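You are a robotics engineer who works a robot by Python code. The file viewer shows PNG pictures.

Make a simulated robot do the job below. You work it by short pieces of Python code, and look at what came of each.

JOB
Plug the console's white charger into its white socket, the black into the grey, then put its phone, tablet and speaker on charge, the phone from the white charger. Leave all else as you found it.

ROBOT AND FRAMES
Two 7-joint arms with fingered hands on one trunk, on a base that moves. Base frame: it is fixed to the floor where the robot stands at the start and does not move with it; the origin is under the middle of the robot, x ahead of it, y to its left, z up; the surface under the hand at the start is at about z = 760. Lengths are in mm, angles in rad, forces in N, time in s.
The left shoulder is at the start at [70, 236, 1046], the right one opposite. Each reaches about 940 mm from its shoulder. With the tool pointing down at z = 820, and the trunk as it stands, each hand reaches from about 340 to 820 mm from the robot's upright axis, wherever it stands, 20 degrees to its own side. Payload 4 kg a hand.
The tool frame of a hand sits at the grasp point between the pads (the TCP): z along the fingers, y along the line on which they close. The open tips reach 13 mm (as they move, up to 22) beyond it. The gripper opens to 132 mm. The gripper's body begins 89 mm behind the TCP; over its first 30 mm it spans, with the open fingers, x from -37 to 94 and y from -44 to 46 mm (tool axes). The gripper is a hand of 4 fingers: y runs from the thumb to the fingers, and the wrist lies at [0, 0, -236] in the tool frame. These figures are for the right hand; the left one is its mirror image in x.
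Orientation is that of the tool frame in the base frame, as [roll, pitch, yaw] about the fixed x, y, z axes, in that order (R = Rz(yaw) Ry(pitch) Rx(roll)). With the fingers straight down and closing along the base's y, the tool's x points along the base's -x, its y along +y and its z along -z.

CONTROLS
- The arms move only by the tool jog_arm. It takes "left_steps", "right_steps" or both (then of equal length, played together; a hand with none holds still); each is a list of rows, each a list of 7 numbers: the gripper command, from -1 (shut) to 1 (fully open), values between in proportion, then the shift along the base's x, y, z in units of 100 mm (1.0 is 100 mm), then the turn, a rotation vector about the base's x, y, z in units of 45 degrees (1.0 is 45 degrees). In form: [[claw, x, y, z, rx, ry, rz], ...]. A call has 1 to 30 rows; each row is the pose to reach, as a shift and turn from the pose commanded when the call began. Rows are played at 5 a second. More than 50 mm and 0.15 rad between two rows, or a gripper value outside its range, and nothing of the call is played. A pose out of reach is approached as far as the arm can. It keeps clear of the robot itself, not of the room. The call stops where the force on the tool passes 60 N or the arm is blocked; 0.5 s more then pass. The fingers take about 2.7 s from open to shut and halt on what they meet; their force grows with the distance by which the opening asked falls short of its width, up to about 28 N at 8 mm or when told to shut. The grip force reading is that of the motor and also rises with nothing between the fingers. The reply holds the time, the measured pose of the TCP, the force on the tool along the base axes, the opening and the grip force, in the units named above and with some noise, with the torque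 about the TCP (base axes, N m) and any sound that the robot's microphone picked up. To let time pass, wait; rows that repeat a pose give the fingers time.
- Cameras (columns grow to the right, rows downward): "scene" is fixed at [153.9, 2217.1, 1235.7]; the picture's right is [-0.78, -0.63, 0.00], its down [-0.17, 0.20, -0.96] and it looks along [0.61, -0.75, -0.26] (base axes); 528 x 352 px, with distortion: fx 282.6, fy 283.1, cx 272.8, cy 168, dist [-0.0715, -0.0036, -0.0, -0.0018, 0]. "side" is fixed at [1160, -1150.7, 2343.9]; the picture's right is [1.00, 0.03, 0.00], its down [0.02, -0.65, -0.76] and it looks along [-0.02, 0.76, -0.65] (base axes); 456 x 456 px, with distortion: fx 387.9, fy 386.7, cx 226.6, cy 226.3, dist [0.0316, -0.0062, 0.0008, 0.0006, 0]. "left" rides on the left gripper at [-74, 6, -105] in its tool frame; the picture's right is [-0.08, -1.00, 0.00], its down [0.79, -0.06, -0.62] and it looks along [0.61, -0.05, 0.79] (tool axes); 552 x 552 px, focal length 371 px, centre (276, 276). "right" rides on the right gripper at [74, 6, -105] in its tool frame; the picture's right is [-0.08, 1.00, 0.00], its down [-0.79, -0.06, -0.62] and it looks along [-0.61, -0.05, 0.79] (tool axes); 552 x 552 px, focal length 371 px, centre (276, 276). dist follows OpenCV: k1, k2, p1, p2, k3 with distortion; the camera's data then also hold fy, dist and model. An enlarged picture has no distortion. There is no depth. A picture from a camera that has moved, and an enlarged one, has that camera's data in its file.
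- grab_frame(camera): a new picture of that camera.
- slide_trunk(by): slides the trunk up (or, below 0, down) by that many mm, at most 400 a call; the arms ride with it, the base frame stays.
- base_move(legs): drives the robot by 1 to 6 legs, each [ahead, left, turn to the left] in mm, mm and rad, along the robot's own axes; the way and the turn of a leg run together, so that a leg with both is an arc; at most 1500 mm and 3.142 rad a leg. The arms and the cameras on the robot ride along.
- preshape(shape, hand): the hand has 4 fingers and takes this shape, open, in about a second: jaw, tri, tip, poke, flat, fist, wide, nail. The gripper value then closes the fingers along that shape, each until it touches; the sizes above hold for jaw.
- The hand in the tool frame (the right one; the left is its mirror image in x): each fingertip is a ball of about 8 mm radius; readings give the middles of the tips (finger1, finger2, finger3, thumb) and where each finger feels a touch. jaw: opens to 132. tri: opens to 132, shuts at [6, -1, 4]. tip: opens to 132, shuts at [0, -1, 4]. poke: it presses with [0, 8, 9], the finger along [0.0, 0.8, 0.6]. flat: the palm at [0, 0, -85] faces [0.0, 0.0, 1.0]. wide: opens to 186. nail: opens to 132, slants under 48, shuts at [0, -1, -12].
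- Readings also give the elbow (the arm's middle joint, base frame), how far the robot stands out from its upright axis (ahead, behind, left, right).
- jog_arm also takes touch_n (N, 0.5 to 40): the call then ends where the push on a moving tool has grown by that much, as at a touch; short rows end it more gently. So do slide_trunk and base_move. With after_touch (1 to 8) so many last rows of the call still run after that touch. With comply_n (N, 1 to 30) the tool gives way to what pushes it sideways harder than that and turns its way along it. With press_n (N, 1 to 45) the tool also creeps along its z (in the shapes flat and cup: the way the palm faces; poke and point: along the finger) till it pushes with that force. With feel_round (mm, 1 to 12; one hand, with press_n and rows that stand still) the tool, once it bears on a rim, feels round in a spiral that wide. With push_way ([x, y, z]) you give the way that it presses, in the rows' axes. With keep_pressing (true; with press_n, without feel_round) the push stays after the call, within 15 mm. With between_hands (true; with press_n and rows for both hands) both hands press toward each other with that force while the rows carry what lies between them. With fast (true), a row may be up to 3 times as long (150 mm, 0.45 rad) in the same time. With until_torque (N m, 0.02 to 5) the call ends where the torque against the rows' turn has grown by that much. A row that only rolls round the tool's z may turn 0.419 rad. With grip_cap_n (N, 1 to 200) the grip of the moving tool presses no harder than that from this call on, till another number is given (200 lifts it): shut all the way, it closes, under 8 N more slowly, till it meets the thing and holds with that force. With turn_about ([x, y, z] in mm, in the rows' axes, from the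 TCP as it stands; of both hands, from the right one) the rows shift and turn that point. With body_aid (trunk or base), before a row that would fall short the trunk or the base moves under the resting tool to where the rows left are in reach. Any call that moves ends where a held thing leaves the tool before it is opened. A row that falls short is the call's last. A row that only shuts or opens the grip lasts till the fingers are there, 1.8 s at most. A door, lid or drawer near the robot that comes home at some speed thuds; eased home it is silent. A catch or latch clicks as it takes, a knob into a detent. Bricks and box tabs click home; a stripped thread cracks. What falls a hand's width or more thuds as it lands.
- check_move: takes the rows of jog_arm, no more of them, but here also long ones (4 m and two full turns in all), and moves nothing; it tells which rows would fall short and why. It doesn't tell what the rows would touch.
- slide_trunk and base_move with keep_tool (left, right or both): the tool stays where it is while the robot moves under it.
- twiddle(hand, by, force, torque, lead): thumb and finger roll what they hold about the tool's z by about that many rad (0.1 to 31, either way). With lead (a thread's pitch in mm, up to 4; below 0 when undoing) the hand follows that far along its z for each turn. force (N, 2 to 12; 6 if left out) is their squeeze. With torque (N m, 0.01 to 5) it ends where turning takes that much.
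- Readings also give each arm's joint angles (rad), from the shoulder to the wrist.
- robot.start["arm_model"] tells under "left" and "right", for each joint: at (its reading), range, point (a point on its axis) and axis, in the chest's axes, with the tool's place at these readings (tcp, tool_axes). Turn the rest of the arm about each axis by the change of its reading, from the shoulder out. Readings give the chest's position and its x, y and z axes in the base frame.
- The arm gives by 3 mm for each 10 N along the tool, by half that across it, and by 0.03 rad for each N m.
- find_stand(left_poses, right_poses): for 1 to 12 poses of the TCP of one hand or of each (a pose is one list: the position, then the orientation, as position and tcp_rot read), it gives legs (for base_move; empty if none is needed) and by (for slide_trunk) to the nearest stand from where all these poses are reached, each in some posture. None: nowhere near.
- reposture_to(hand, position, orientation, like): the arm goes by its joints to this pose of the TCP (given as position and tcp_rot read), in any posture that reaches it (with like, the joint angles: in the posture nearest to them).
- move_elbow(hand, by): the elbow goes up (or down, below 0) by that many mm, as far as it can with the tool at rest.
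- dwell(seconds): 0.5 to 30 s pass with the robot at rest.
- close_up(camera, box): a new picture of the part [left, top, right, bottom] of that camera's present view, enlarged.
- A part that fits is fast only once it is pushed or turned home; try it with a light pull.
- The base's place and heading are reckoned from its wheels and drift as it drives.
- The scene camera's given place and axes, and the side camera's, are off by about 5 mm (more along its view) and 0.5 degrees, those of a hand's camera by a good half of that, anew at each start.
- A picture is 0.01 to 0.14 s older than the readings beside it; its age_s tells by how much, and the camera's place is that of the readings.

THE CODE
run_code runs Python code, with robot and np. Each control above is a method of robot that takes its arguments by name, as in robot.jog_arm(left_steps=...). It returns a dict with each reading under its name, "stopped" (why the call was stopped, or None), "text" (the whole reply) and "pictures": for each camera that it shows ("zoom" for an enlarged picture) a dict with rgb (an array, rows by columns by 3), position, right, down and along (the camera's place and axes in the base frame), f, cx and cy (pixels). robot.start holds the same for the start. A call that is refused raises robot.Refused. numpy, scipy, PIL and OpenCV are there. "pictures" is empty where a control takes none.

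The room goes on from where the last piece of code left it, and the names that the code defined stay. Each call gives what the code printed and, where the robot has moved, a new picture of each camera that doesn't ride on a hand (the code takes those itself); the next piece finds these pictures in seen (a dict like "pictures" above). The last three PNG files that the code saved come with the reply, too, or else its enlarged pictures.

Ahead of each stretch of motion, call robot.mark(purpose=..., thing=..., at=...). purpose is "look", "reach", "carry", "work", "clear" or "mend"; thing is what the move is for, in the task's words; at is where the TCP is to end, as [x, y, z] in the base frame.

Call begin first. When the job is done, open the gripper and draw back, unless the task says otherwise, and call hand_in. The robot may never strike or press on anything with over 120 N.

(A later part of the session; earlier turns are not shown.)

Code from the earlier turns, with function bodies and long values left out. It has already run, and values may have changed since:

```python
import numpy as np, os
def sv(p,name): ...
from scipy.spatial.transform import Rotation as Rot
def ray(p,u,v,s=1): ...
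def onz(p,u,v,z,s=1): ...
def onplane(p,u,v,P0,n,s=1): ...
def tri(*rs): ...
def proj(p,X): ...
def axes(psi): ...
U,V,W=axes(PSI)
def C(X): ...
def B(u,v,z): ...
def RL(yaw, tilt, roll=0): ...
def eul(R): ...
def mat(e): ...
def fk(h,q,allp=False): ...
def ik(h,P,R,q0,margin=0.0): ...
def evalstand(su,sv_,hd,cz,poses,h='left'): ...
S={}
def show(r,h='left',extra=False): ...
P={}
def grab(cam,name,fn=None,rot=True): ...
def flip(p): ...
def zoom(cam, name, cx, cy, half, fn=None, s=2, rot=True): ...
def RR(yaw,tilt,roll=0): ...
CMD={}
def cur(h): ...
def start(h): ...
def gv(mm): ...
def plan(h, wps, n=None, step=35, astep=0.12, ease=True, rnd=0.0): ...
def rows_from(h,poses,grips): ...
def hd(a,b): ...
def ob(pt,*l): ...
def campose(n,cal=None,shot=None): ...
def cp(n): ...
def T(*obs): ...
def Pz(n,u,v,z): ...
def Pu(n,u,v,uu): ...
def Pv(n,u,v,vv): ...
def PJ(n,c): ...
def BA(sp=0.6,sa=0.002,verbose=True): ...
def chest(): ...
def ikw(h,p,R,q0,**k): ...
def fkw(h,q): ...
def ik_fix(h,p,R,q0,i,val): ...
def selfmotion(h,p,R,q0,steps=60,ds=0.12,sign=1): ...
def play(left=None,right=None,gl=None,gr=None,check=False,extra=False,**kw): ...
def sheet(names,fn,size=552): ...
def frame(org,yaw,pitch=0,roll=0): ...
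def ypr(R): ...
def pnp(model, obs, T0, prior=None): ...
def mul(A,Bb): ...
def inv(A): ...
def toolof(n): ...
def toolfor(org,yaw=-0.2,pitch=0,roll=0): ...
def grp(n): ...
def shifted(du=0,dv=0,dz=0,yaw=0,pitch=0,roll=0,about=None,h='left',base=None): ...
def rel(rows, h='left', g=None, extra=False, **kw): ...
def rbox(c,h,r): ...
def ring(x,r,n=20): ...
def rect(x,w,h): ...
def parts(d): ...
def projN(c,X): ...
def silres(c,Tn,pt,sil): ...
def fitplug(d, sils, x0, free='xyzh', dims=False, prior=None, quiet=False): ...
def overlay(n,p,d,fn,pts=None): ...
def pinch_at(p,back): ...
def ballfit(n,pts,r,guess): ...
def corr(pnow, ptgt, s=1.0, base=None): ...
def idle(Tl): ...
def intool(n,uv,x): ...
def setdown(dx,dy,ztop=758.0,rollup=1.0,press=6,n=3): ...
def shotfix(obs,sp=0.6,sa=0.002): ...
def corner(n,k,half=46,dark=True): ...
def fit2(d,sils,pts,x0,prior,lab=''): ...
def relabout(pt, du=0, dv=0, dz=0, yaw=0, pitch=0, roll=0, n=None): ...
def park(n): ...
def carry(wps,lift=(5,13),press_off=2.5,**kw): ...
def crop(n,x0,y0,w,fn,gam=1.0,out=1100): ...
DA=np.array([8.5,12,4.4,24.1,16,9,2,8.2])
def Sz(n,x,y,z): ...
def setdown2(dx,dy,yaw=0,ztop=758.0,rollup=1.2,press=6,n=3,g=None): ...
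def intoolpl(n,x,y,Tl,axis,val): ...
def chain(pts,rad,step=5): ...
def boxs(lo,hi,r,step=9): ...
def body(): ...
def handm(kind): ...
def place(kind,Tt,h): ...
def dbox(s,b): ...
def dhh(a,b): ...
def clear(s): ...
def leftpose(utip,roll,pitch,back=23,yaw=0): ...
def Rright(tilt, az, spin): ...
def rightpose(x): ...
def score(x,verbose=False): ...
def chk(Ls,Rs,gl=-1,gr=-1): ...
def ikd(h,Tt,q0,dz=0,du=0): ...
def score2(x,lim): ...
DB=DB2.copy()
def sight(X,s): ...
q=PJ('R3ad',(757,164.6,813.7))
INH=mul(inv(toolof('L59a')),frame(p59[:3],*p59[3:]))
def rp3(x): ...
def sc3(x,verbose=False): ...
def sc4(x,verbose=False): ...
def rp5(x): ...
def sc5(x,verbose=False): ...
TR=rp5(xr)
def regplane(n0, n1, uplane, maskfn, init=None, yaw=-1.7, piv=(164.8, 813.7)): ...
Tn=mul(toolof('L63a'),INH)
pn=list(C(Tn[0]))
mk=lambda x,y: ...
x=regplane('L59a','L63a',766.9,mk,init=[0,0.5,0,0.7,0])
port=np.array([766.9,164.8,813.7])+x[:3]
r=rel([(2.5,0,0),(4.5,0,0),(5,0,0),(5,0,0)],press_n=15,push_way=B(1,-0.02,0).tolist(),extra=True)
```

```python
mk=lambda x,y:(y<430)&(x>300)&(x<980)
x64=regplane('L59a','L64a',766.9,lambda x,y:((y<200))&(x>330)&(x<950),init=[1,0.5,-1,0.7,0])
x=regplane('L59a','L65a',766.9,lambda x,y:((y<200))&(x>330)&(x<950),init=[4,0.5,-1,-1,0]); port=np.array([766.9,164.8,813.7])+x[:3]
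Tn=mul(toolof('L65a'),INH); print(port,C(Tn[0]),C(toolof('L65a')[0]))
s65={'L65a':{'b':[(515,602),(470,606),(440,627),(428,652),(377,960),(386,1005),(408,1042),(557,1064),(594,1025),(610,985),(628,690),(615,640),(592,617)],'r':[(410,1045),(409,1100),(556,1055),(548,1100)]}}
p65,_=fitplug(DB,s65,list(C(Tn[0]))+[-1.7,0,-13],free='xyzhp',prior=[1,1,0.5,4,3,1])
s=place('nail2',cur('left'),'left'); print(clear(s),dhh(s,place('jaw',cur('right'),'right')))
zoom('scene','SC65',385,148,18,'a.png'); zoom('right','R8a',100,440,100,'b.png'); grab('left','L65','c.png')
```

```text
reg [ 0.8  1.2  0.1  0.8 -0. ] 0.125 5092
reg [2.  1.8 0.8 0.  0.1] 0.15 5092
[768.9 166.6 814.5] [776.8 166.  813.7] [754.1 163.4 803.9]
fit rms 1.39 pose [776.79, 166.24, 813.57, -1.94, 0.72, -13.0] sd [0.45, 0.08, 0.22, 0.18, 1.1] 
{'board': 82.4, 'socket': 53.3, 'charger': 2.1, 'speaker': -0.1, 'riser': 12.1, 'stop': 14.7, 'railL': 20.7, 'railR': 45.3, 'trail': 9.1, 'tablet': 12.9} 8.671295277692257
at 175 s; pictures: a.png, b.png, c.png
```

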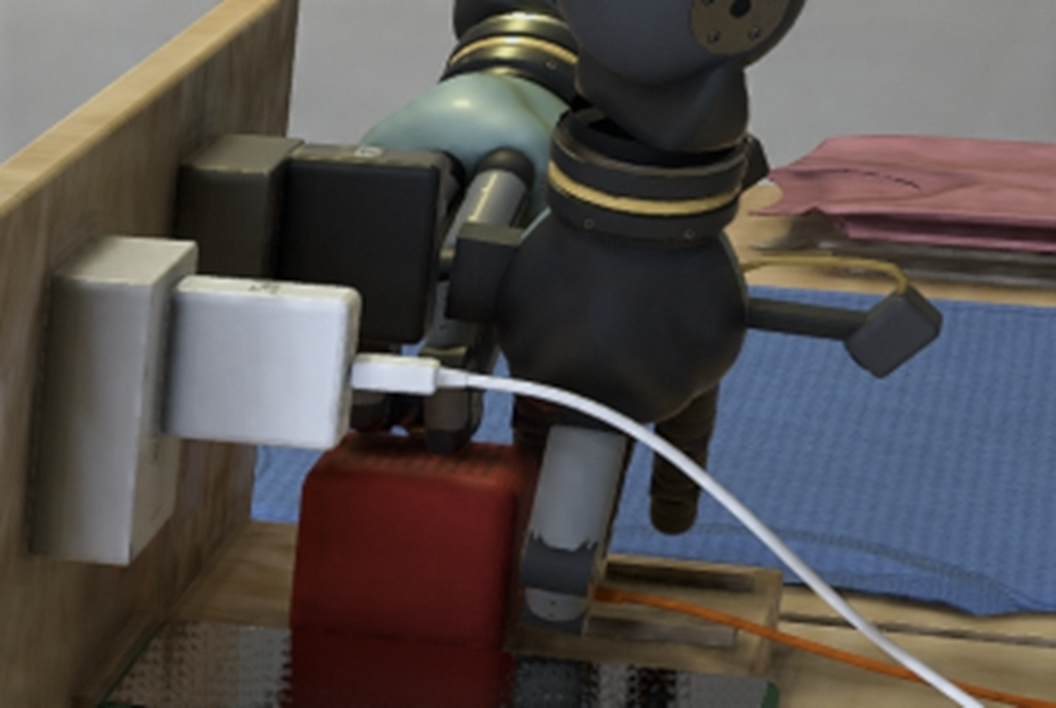

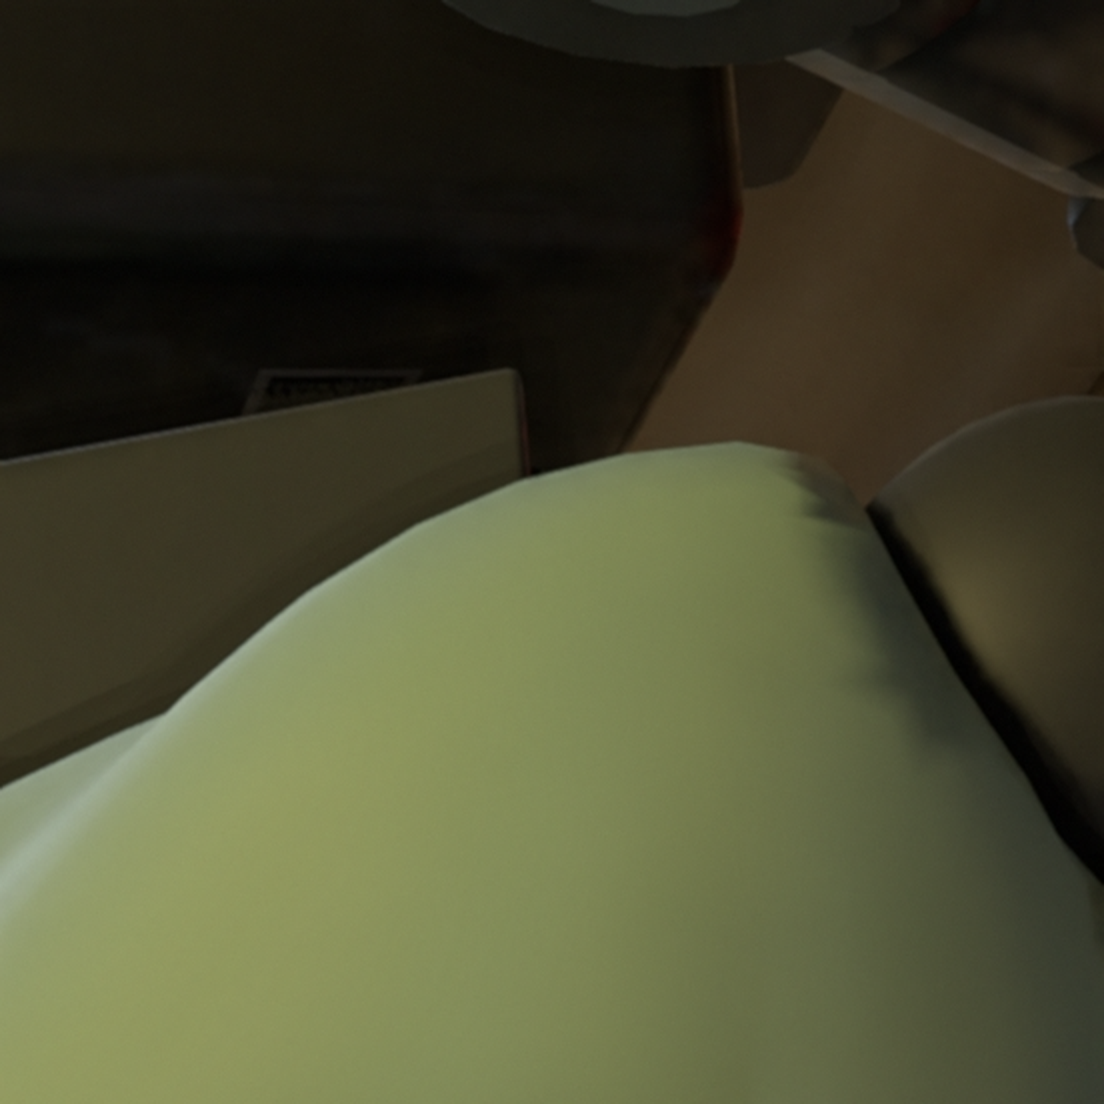

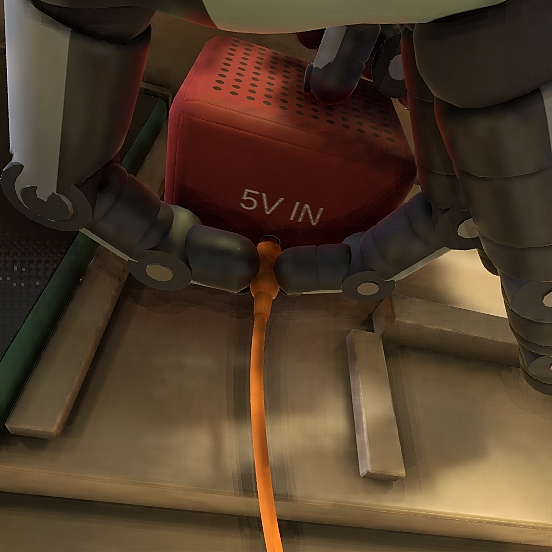

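```python
r=rel([(2,0,0),(3,0,0),(3,0,0),(3,0,0)],press_n=17,push_way=B(1,-0.03,0).tolist(),extra=True); print(C(r['right_force']),C(r['right_position']))
zoom('left','L66a',272,235,69,'a.png'); zoom('scene','SC66',385,148,18,'b.png')
```

```text
t 176.2 stop: None | pos(c) [759.6 162.7 803.6] F(c) [-14.2   4.6   2. ] T(c) [-0.04, -0.1, 0.12] open 4.1 grip 25.3
   left_tcp_rot: [2.888, -0.08, 0.201]
   left_mean force: [-15.56, 0.07, 1.68]
   left_fingertips: [[-23.6, 87.1, -0.9], [0.3, 8.2, -11.4], [22.9, 87.4, 0.1], [-0.5, -12.8, -12.6]]
   left_touch: [-, [-1.0, 3.4, -7.9], -, [1.5, -6.6, -7.6]]
   left_joint angles: [1.511, 0.201, -2.014, 1.002, -0.892, 0.283, 0.93]
   left_elbow: [419.2, 500.0, 1215.5]
   right_mean force: [8.05, -1.0, 22.76]
   right_still pressing with: 24
   right_touch: [[19.2, -5.8, 11.8], -, [-20.3, -2.4, 8.1], [-1.5, -24.3, -16.7]]
   left joints allow a turn about the tool's z of: [4.363, -4.363]
   heard: snap
[ 8.3 -3.1 23.5] [822.1 152.4 863.1]
at 176 s; pictures: scene, side, a.png, b.png
```

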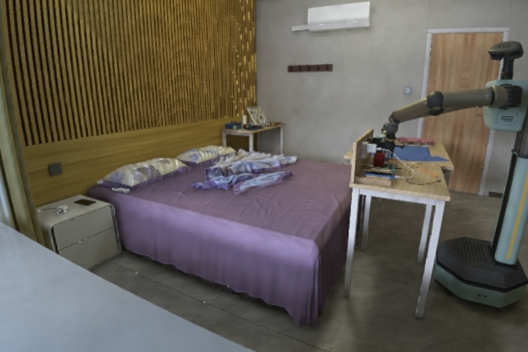

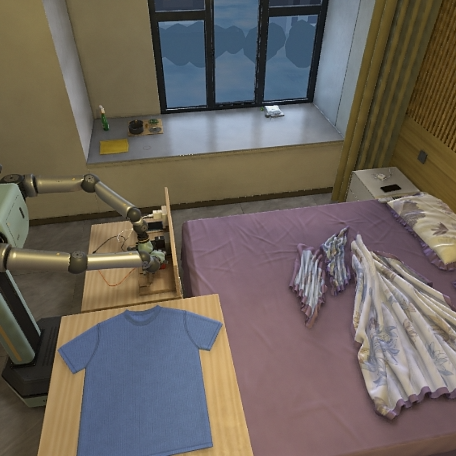

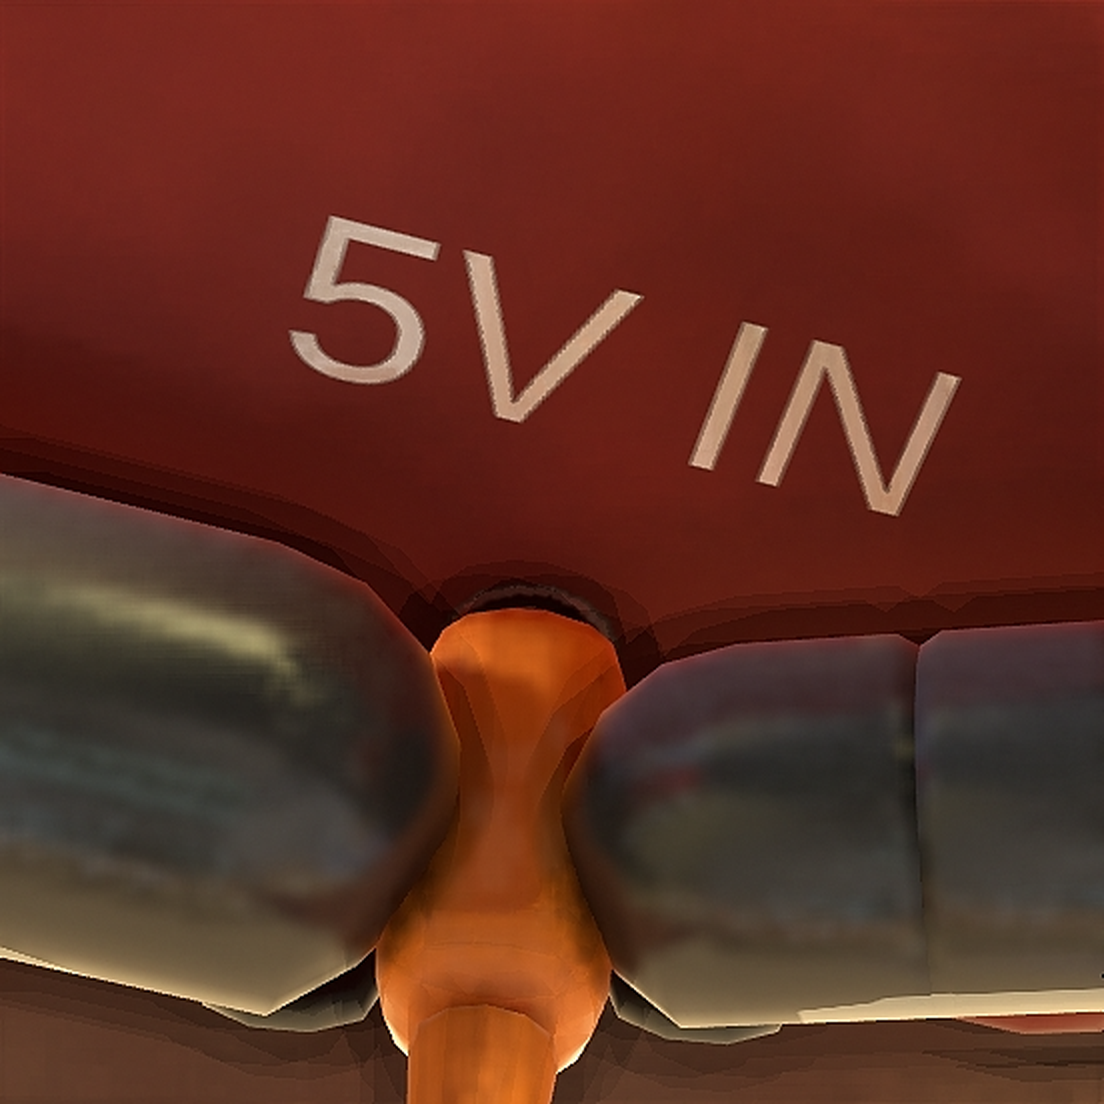

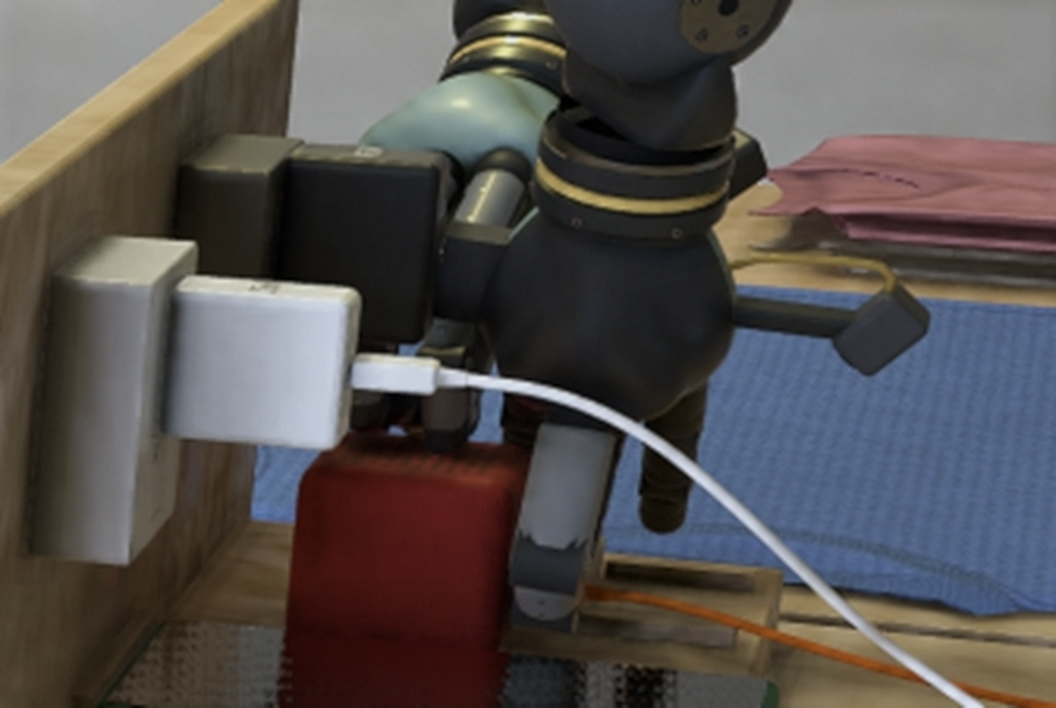

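```python
p=zoom('side','SD66',95,262,16,'a.png'); qq=dict(p); qq['position']=np.array(qq['position'])+B(6,3,0); P['S1e']=qq
print('open-left room',clear(place('nailopen',cur('left'),'left')),dhh(place('nailopen',cur('left'),'left'),place('jaw',cur('right'),'right')))
qq=dict(P['SD59']); qq['position']=np.array(qq['position'])+B(6,3,0); P['S1f']=qq
print(Pz('S1f',147,383,767),Pz('S1f',156,428,767))
qL=np.array([1.271,0.518,-1.782,1.861,-1.367,-0.391,2.993])
for yaw in (92,98,104,110):
    Tt=(B(456,262,757),RL(yaw,0))
    for dz in (0,60,-80):
        q_,e_,m_=ikd('left',Tt,qL,dz); print(yaw,dz,q_.round(2).tolist(),round(e_,1),round(m_,2))
```

```text
open-left room {'board': 78.9, 'socket': 49.8, 'charger': -1.4, 'speaker': -2.9, 'riser': 11.9, 'stop': 17.5, 'railL': 20.4, 'railR': 44.8, 'trail': 6.8, 'tablet': 10.8} 4.767169027144895
[450.5 288.9 767. ] [457.5 252.1 767. ]
92 0 [1.04, 0.65, -1.56, 2.03, -1.47, -0.51, 3.0] 1.8 0.0
92 60 [1.1, 0.6, -1.81, 1.9, -1.2, -0.52, 2.9] 0.0 0.1
92 -80 [1.24, 0.74, -1.55, 2.18, -1.47, -0.27, 3.0] 23.1 0.0
98 0 [0.96, 0.68, -1.46, 2.02, -1.47, -0.52, 3.0] 11.5 0.0
98 60 [1.09, 0.61, -1.79, 1.9, -1.21, -0.53, 3.0] 0.0 0.0
98 -80 [1.16, 0.78, -1.47, 2.17, -1.47, -0.28, 3.0] 34.2 0.0
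104 0 [0.87, 0.72, -1.35, 2.02, -1.47, -0.54, 3.0] 21.2 0.0
104 60 [0.78, 0.62, -1.38, 1.87, -1.45, -0.68, 3.0] 0.0 0.0
104 -80 [1.07, 0.82, -1.37, 2.16, -1.47, -0.29, 3.0] 45.3 0.0
110 0 [0.76, 0.74, -1.23, 2.02, -1.47, -0.57, 3.0] 30.6 0.0
110 60 [0.67, 0.63, -1.24, 1.86, -1.47, -0.72, 3.0] 8.0 0.0
110 -80 [0.95, 0.86, -1.24, 2.16, -1.47, -0.32, 3.0] 56.2 0.0
at 176 s; pictures: a.png
```

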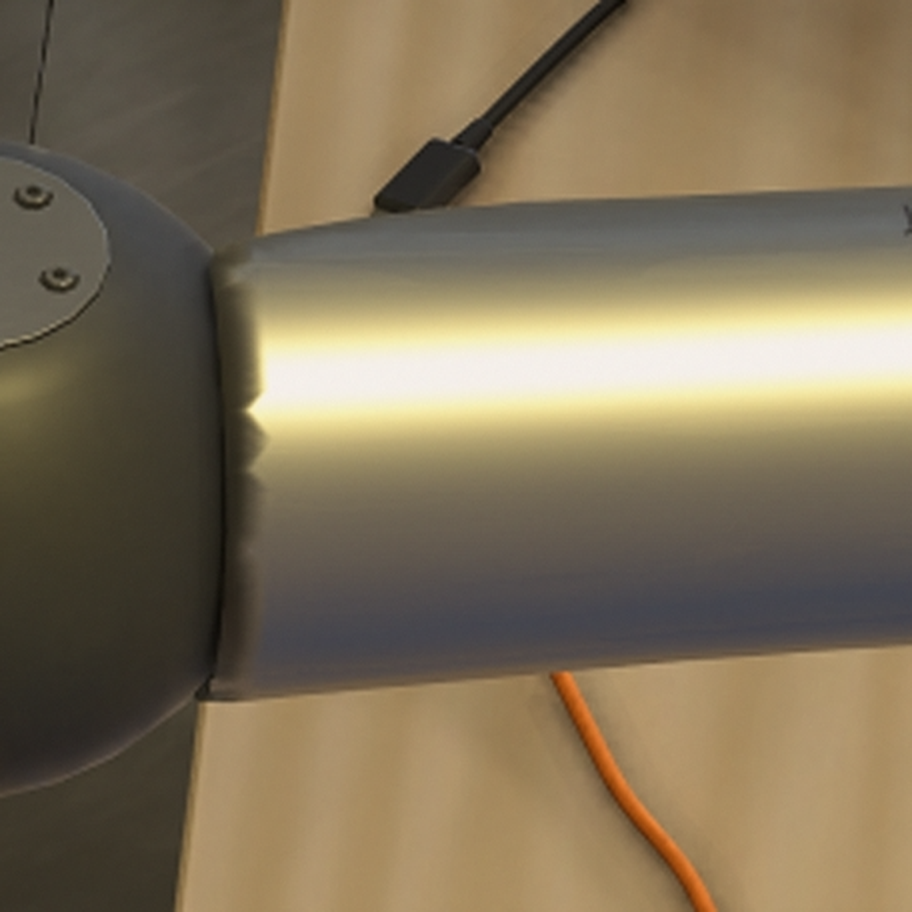

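```python
CMD.pop('left',None); CMD.pop('right',None)
for yaw,tilt,roll in ((101,0,0),(97,0,0),(101,0,-2),(101,4,-2),(101,-4,-2)):
    Ls=[(B(700,170,850),RL(0,3,-8)),(B(560,230,840),RL(50,0)),(B(456,262,800),RL(yaw,tilt,roll)),(B(456,264,757),RL(yaw,tilt,roll))]
    Rs=[(B(790,80,930),TR[1]),(B(680,-80,960),TR[1]),(B(620,-150,950),RR(65,35)),(B(620,-150,950),RR(65,35))]
    print(yaw,tilt,roll,chk(Ls,Rs,gl=gv(25),gr=1).split('\n')[0])
```

```text
101 0 0 left hand would fall short: row 3, 4 (row 3: joint 5, 7 at its end (1 is at the shoulder); short by 32.0 mm and 0.227 rad; another posture of the arm reaches the last pose; with body_aid the robot looks for a place from which the rows are in reach)
97 0 0 left hand would fall short: row 3, 4 (row 3: joint 5, 7 at its end (1 is at the shoulder); short by 25.0 mm and 0.192 rad; another posture of the arm reaches the last pose; with body_aid the robot looks for a place from which the rows are in reach)
101 0 -2 left hand would fall short: row 3, 4 (row 3: joint 5, 7 at its end (1 is at the shoulder); short by 33.0 mm and 0.244 rad; another posture of the arm reaches the last pose; with body_aid the robot looks for a place from which the rows are in reach)
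101 4 -2 left hand would fall short: row 3, 4 (row 3: joint 5, 7 at its end (1 is at the shoulder); short by 38.0 mm and 0.297 rad; another posture of the arm reaches the last pose; with body_aid the robot looks for a place from which the rows are in reach)
101 -4 -2 left hand would fall short: row 3, 4 (row 3: joint 5, 7 at its end (1 is at the shoulder); short by 26.0 mm and 0.192 rad; another posture of the arm reaches the last pose; with body_aid the robot looks for a place from which the rows are in reach)
at 176 s; pictures: scene, side
```

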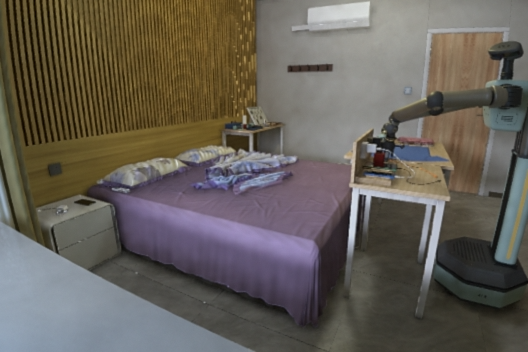

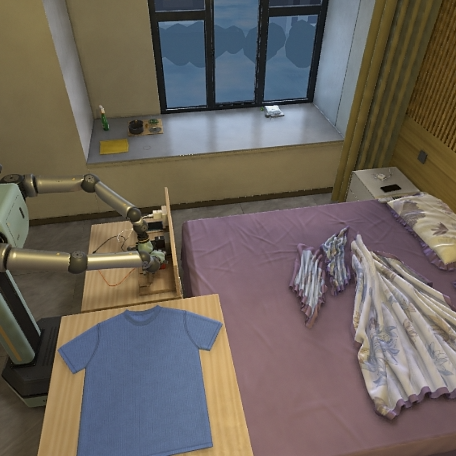

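```python
for dz in (90,120,160):
    Ls=[(B(700,170,850),RL(0,3,-8)),(B(700,170,850-dz),RL(0,3,-8)),(B(560,230,860-dz),RL(50,0)),(B(456,262,800-dz),RL(103,0)),(B(456,264,757-dz),RL(103,0,-1.2)),(B(560,230,860-dz),RL(50,0)),(B(792,195,905-dz),RL(0,0)),(B(740,195,960-dz),RL(0,0)),(B(447,363,757-dz),RL(-125,0)),(B(640,230,900-dz),RL(-30,0)),(B(793,195,937-dz),RL(0,0))]
    print(dz,chk(Ls,None,gl=gv(25)).split('\n')[0])
    q_,e_,m_=ikd('left',(B(456,262,757),RL(103,0)),qL,dz); print(q_.round(2).tolist(),round(e_,1),round(m_,2))
    q_,e_,m_=ikd('left',(B(792,195,905),RL(0,0)),S['r']['left_joint angles'],dz); print(q_.round(2).tolist(),round(e_,1),round(m_,2))
```

```text
90 left hand would fall short: row 4, 7 (row 4: joint 5, 7 at its end (1 is at the shoulder); short by 4.0 mm and 0.035 rad; another posture of the arm reaches the last pose; with body_aid the robot looks for a place from which the rows are in reach)
[0.93, 0.61, -1.66, 1.81, -1.22, -0.61, 2.95] 0.0 0.05
[1.48, -0.2, -2.57, 0.39, -0.95, 0.82, 0.96] 0.1 0.0
120 left hand would fall short: row 7 (row 7: joint 3 at its end (1 is at the shoulder); short by 11.0 mm and 0.035 rad; another posture of the arm reaches the last pose; with body_aid the robot looks for a place from which the rows are in reach)
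[0.79, 0.6, -1.54, 1.71, -1.19, -0.68, 2.81] 0.0 0.19
[1.42, -0.2, -2.57, 0.35, -0.91, 0.79, 0.97] 4.0 0.0
160 left hand would fall short: row 7, 11 (row 7: joint 3 at its end (1 is at the shoulder); short by 24.0 mm and 0.087 rad; another posture of the arm reaches the last pose; with body_aid the robot looks for a place from which the rows are in reach)
[0.71, 0.57, -1.53, 1.59, -1.07, -0.7, 2.66] 0.0 0.34
[1.34, -0.2, -2.57, 0.32, -0.84, 0.73, 1.0] 10.7 0.0
at 176 s; pictures: scene, side
```

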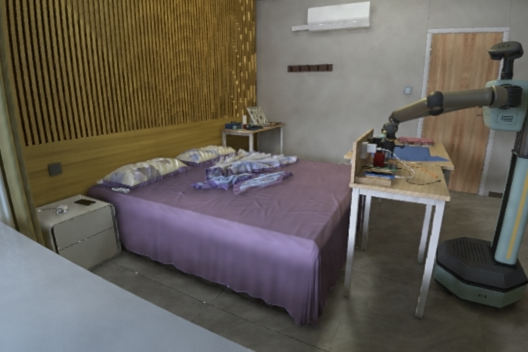

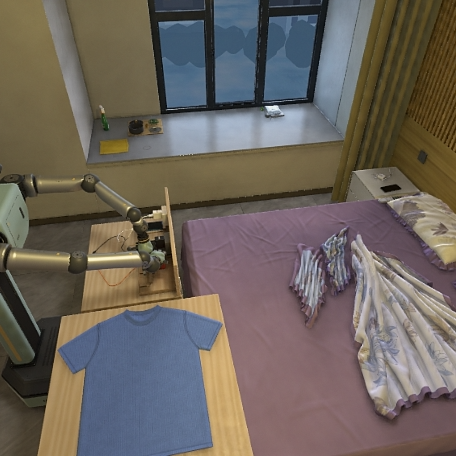

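```python
print(chk([(B(700,170,850),RL(0,3,-8)),(B(740,195,905),RL(0,0)),(B(796,195,905),RL(0,0)),(B(805,195,905),RL(0,0)),(B(805,195,937),RL(0,0))],None).split('\n')[0])
robot.mark(purpose='clear',thing="orange cable's barrel plug in the speaker",at=B(735,168,825).tolist())
r=rel([(-6.5,1.2,0.3),(-6.5,1.2,0.3),(-11,2.5,7),(-22,5,20)],g=[-1,gv(19),gv(19),gv(19)]); print(C(r['right_force']))
grab('left','L67'); zoom('left','L67a',272,265,80,'a.png')
```

```text
every row is in reach
t 178.3 stop: None | pos(c) [743.8 169.4 824. ] F(c) [ 0.4 -0.4 -0.4] T(c) [0.01, 0.01, 0.01] open 18.8 grip 0.0
   right_still pressing with: 24
   right_touch: [[19.5, -6.9, 11.7], -, [-20.0, -3.3, 6.8], [-1.5, -24.0, -17.6]]
   left joints allow a turn about the tool's z of: [4.363, -2.443]
[ 1.8 -2.7 25.6]
at 178 s; pictures: scene, side, a.png
```

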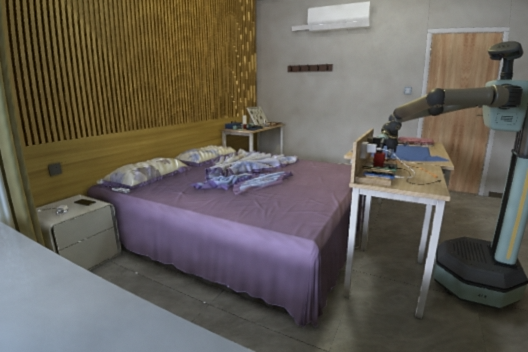

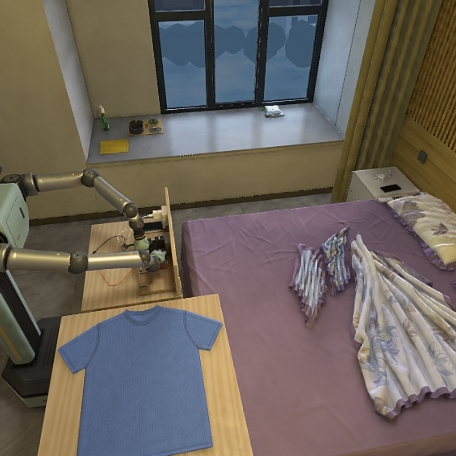

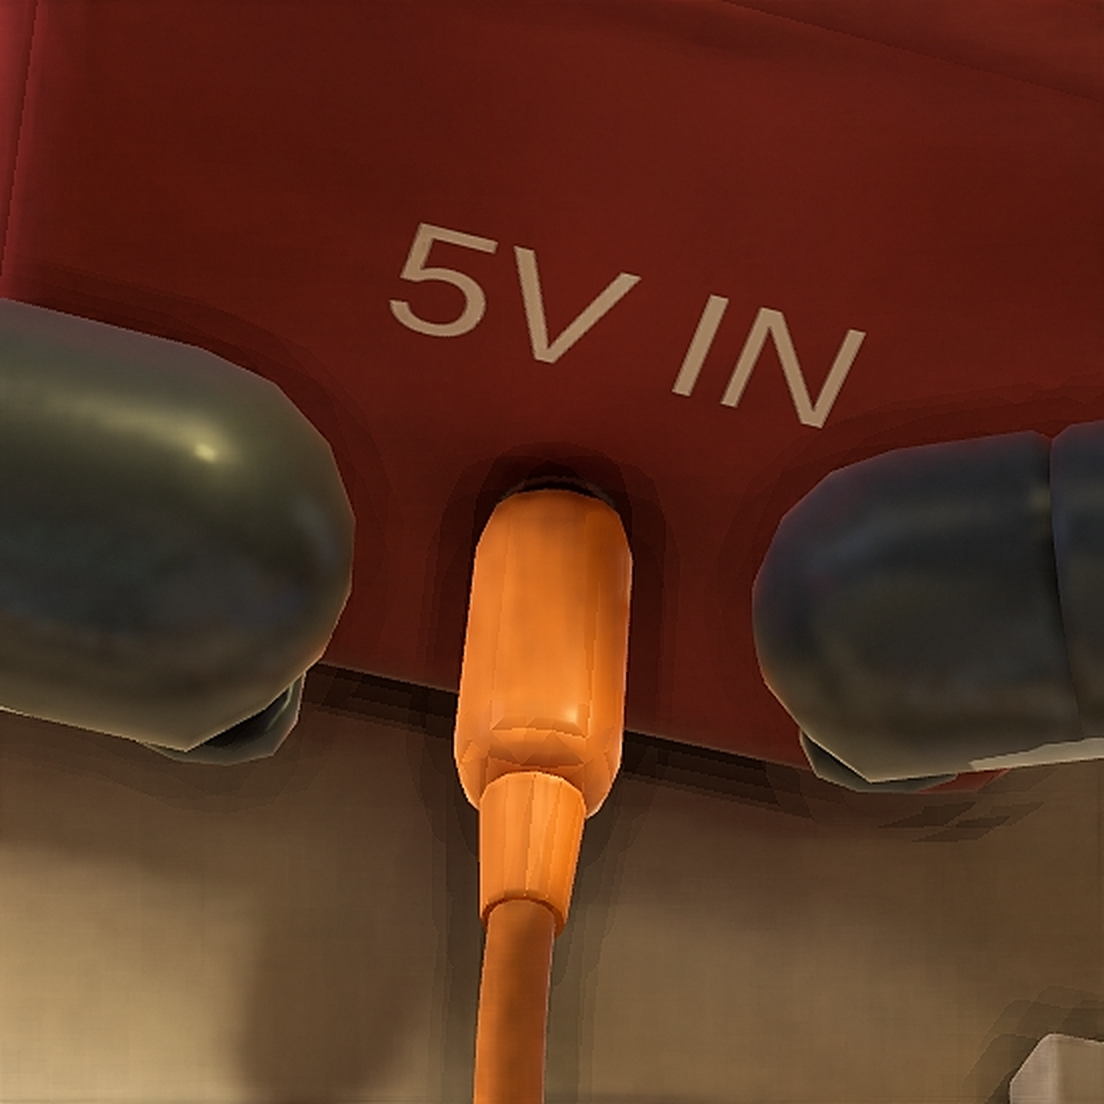

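```python
Rp=RR(79,50); TP=(B(724,-205,928)-Rp@np.array([74,6,-105]),Rp); print(C(TP[0]))
pc,Rc_=cur('right'); CMD['right']=(pc+B(-1,1,-9),Rc_)
first=[(pc+W*3,Rc_),(pc+B(-2,-5,13),Rc_)]
CMD['right']=first[-1]; pr=first+plan('right',[(pc+B(-14,-60,50),Rc_),TP],rnd=1.0,n=12); CMD['right']=(pc+B(-1,1,-9),Rc_)
gr=np.clip(np.linspace(-1.55,1,len(pr)),-1,1)
CMD.pop('left',None)
pl=plan('left',[(B(690,180,848),RL(5,2,-7)),(B(545,245,835),RL(62,0))],rnd=1.0,n=len(pr))
for p_,g_,l_ in zip(pr,gr,pl):
    s=place('jaw' if g_<-0.7 else 'jawopen',p_,'right'); c=clear(s); k=min(c,key=c.get); sl=place('nailopen',l_,'left'); cl=clear(sl); print(C(p_[0]),round(g_,2),k,c[k],round(dhh(s,sl),1),min(cl.values()))
play(pl,pr,gl=gv(25),gr=gr,check=True);
```

```text
[754.3 -80.5 917.2]
[822.  152.5 866.1] -1.0 speaker 1.3 19.6 28.0
[820.  147.5 876.1] -1.0 socket 6.4 32.7 40.4
[814.8 123.3 892.4] -1.0 speaker 25.0 56.9 46.8
[806.6  88.6 911.4] -0.96 board 40.3 58.1 50.8
[800.6  68.5 913.7] -0.77 board 45.7 67.8 55.4
[794.8  50.  914.1] -0.57 riser 53.7 82.8 56.7
[789.1  31.5 914.5] -0.37 riser 58.3 91.1 57.0
[783.3  13.  915. ] -0.18 board 54.7 107.8 56.4
[777.6  -5.5 915.4] 0.02 board 53.3 122.2 59.0
[771.8 -24.  915.9] 0.22 board 56.4 143.9 58.1
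[766.1 -42.6 916.3] 0.41 board 62.8 171.8 58.6
[760.3 -61.1 916.7] 0.61 board 71.3 197.5 51.5
[756.3 -74.  917. ] 0.8 board 78.0 217.8 49.3
[754.3 -80.5 917.2] 1.0 board 81.7 228.8 49.4
CHECK: ok
at 178 s; pictures: scene, side
```

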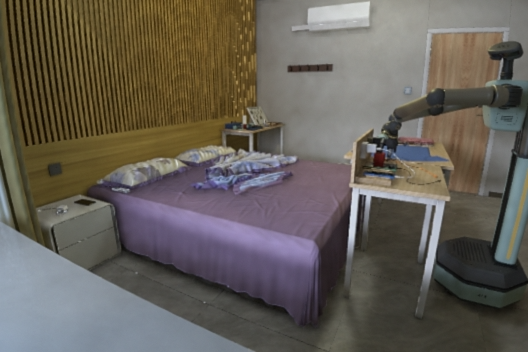

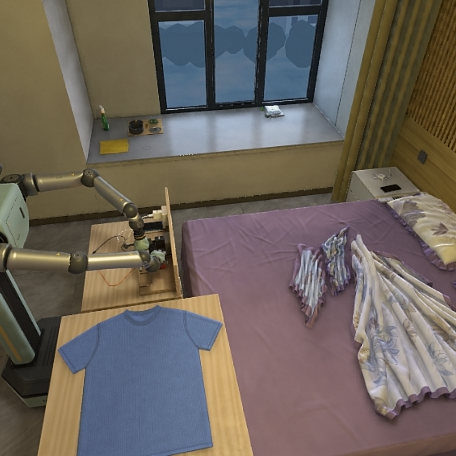

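```python
robot.mark(purpose='reach',thing="orange cable's USB-A plug (right hand lets go of the speaker)",at=B(455,265,781).tolist())
r=play(pl,pr,gl=gv(25),gr=gr)
grab('left','L68','a.png'); grab('right','R9'); q=PJ('R9',(790,185,880)); print(q); zoom('right','R9a',q[0],q[1],90,'b.png')
zoom('side','SD68',125,268,45,'c.png')
```

```text
Traceback (most recent call last):
  File "code154", line 2, in <module>
    r=play(pl,pr,gl=gv(25),gr=gr)
  File "code23", line 13, in play
    r=robot.jog_arm(**a,**kw)
Refused: row 5 steps farther than a row can; nothing moved
at 178 s; pictures: scene, side
```

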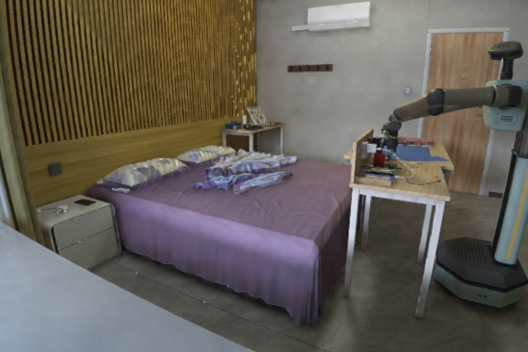

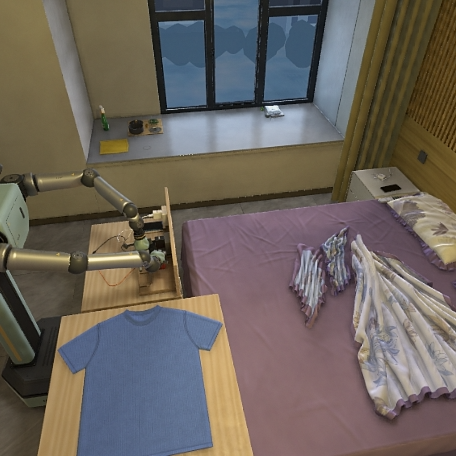

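```python
print(np.degrees(Rot.from_matrix(Rp@Rc_.T).magnitude()))
CMD['right']=first[-1]; pr=first+plan('right',[(pc+B(-14,-60,50),Rc_),TP],rnd=1.0,n=17,astep=0.13); CMD['right']=(pc+B(-1,1,-9),Rc_)
gr=np.clip(np.linspace(-1.6,1.2,len(pr)),-1,1)
CMD.pop('left',None)
pl=plan('left',[(B(690,180,848),RL(5,2,-7)),(B(520,250,830),RL(70,0))],rnd=1.0,n=len(pr))
print(max(Rot.from_matrix(a[1]@b[1].T).magnitude() for a,b in zip(pr,pr[1:])))
mn=[]
for p_,g_,l_ in zip(pr,gr,pl):
    s=place('jaw' if g_<-0.7 else 'jawopen',p_,'right'); c=clear(s); sl=place('nailopen',l_,'left'); mn.append((min(c.values()),round(dhh(s,sl))))
print(mn)
robot.mark(purpose='reach',thing="orange cable's USB-A plug (right hand lets go of the speaker)",at=B(455,265,781).tolist())
r=play(pl,pr,gl=gv(25),gr=gr)
grab('left','L68','a.png'); grab('right','R9'); q=PJ('R9',(790,185,880)); print(q); zoom('right','R9a',q[0],q[1],90,'b.png')
zoom('side','SD68',125,268,45,'c.png')
```

```text
98.81827584720435
0.1265971756522554
[(1.3, 18), (6.4, 34), (17.9, 51), (36.6, 56), (40.8, 59), (44.4, 67), (49.1, 85), (54.3, 88), (57.4, 95), (57.2, 106), (54.0, 119), (53.2, 130), (54.6, 145), (57.9, 163), (62.5, 185), (68.1, 205), (74.4, 225), (79.2, 241), (81.7, 250)]
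t 183.2 stop: None | pos(c) [520.1 248.5 830.2] F(c) [ 0.4 -0.3  0.1] T(c) [0.01, 0.01, -0.01] open 24.3 grip 0.0
   left joints allow a turn about the tool's z of: [5.934, -0.349]
   right joints allow a turn about the tool's z of: [4.363, -2.793]
   off aim [ 0.1 -1.5  0.2] [0.24, 0.32, 0.09]
t 183.2 stop: None | pos(c) [751.7 -79.5 913.3] F(c) [0.3 0.  0. ] T(c) [0.02, -0.03, -0.03] open 117.0 grip 0.0
   left joints allow a turn about the tool's z of: [5.934, -0.349]
   right joints allow a turn about the tool's z of: [4.363, -2.793]
   off aim [-2.6  1.  -3.9] [-0.5, 0.62, -0.32]
[250.6 307.6]
at 183 s; pictures: scene, side, a.png, b.png, c.png
```

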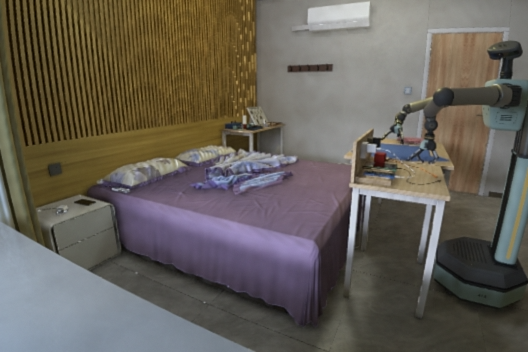

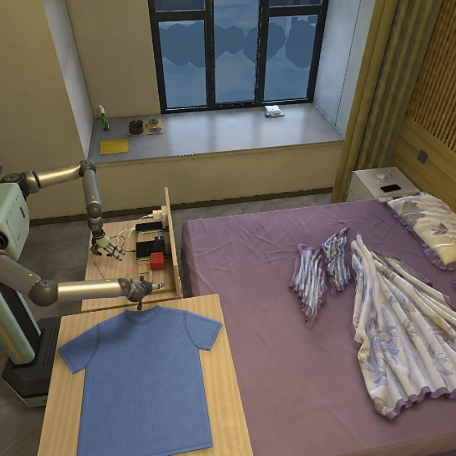

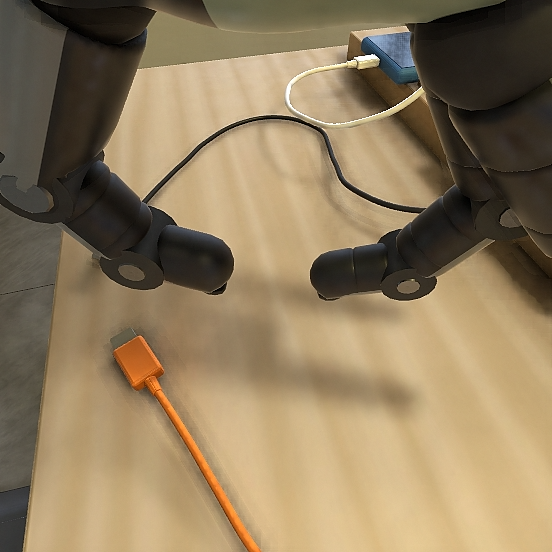

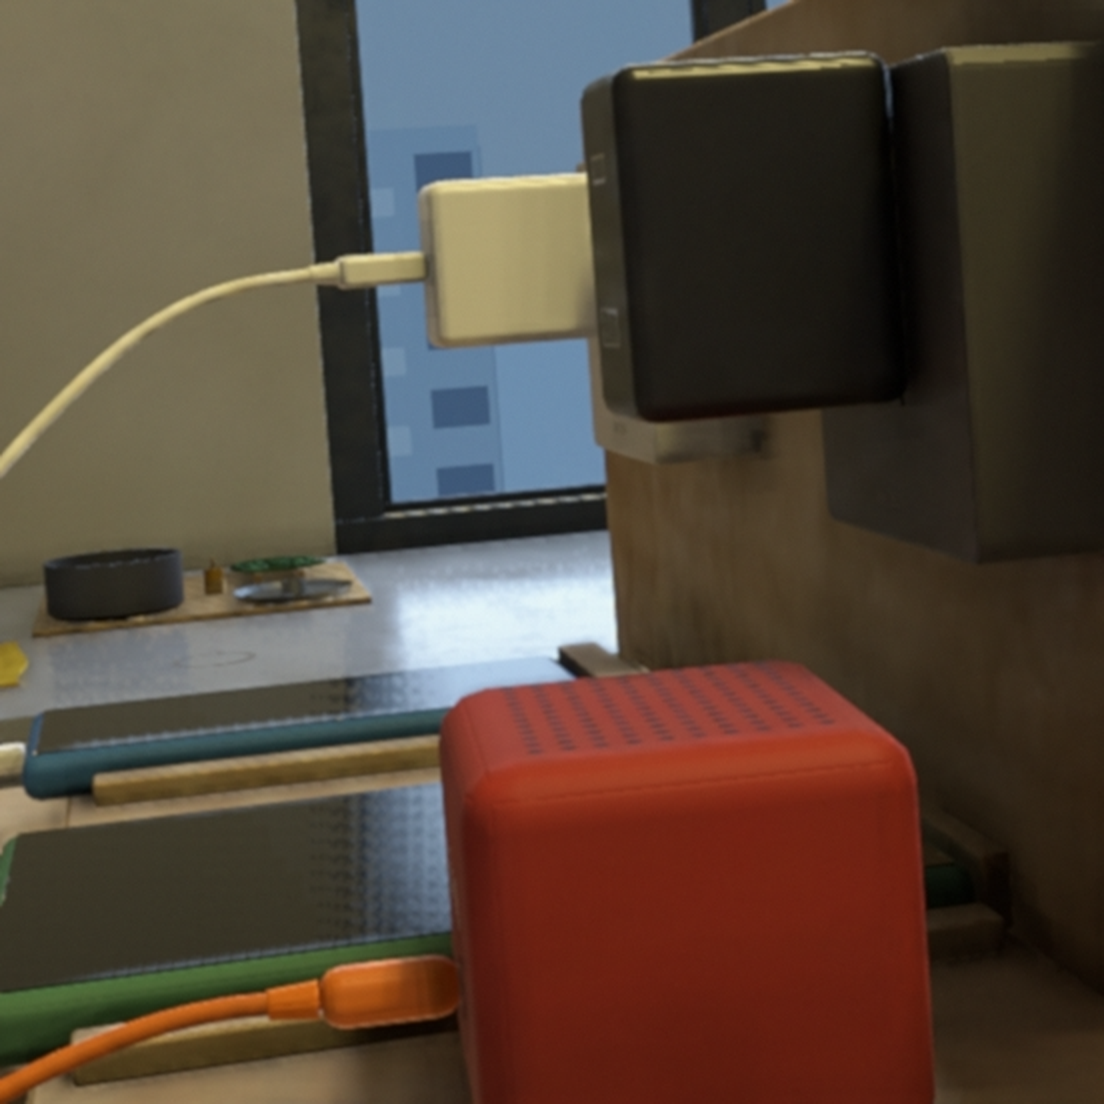

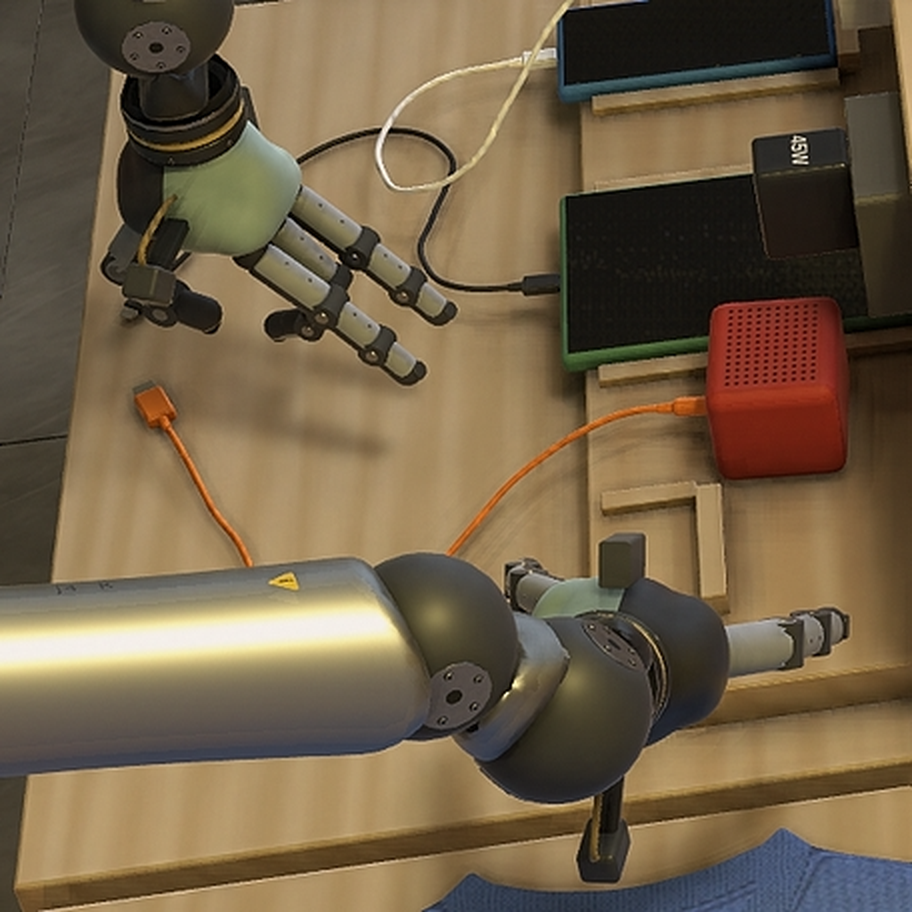

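```python
zoom('left','L68a',138,362,50,'a.png'); print(S['r']['trunk travel left (down, up)'] if 'trunk travel left (down, up)' in S['r'] else S['r']['text'])
print(Pz('L68',122,333,767),Pz('L68',149,377,768))
```

```text
[-727.0, 213.0]
[450.2 288.9 767. ] [462.5 259.8 768. ]
at 183 s; pictures: a.png
```

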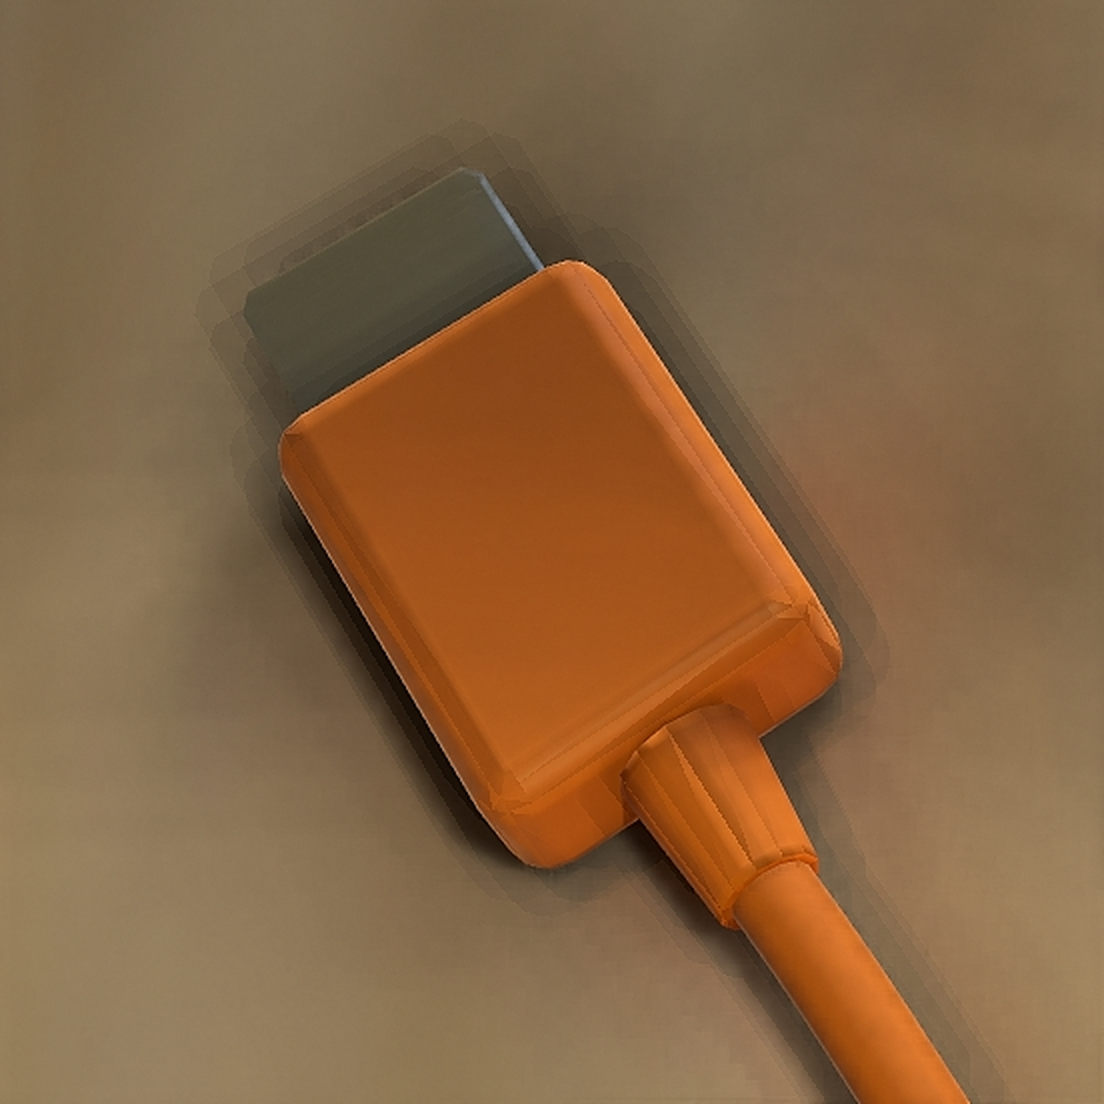

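```python
s68={'L68a':{'m':[(247,294),(355,230),(462,167),(485,175),(243,315),(543,265),(290,410)],'b':[(302,415),(279,445),(283,478),(478,803),(520,858),(555,868),(830,690),(843,650),(815,595),(608,283),(575,260),(430,337)],'r':[(636,818),(725,925),(752,725),(818,860)]}}
p68,_=fitplug(DA,s68,[450.2,288.9,766.3,112,0,0],free='xyzh',prior=[5,5,1,10,1,1])
pin=pinch_at(p68,23.5); yw=p68[3]; print(pin)
for dz in (120,140,160,185):
    for y_ in (yw,yw-3):
        Ls=[(B(520,250,830-dz),RL(70,0)),(B(pin[0]+5,pin[1],805-dz),RL(y_-3,0)),(B(pin[0],pin[1],781-dz),RL(y_,0)),(B(pin[0],pin[1],757-dz),RL(y_,0,-1.2)),(B(pin[0]+5,pin[1],800-dz),RL(y_-3,0))]
        print(dz,round(y_),chk(Ls,None,gl=gv(25)).split('\n')[0][:130])
```

```text
fit rms 2.46 pose [449.4, 288.8, 766.04, 113.54, 0.0, 0.0] sd [0.09, 0.18, 0.29, 0.1] 
[458.8 267.3 766. ]
120 114 every row is in reach
120 111 every row is in reach
140 114 every row is in reach
140 111 every row is in reach
160 114 every row is in reach
160 111 every row is in reach
185 114 every row is in reach
185 111 every row is in reach
at 183 s; pictures: scene, side
```

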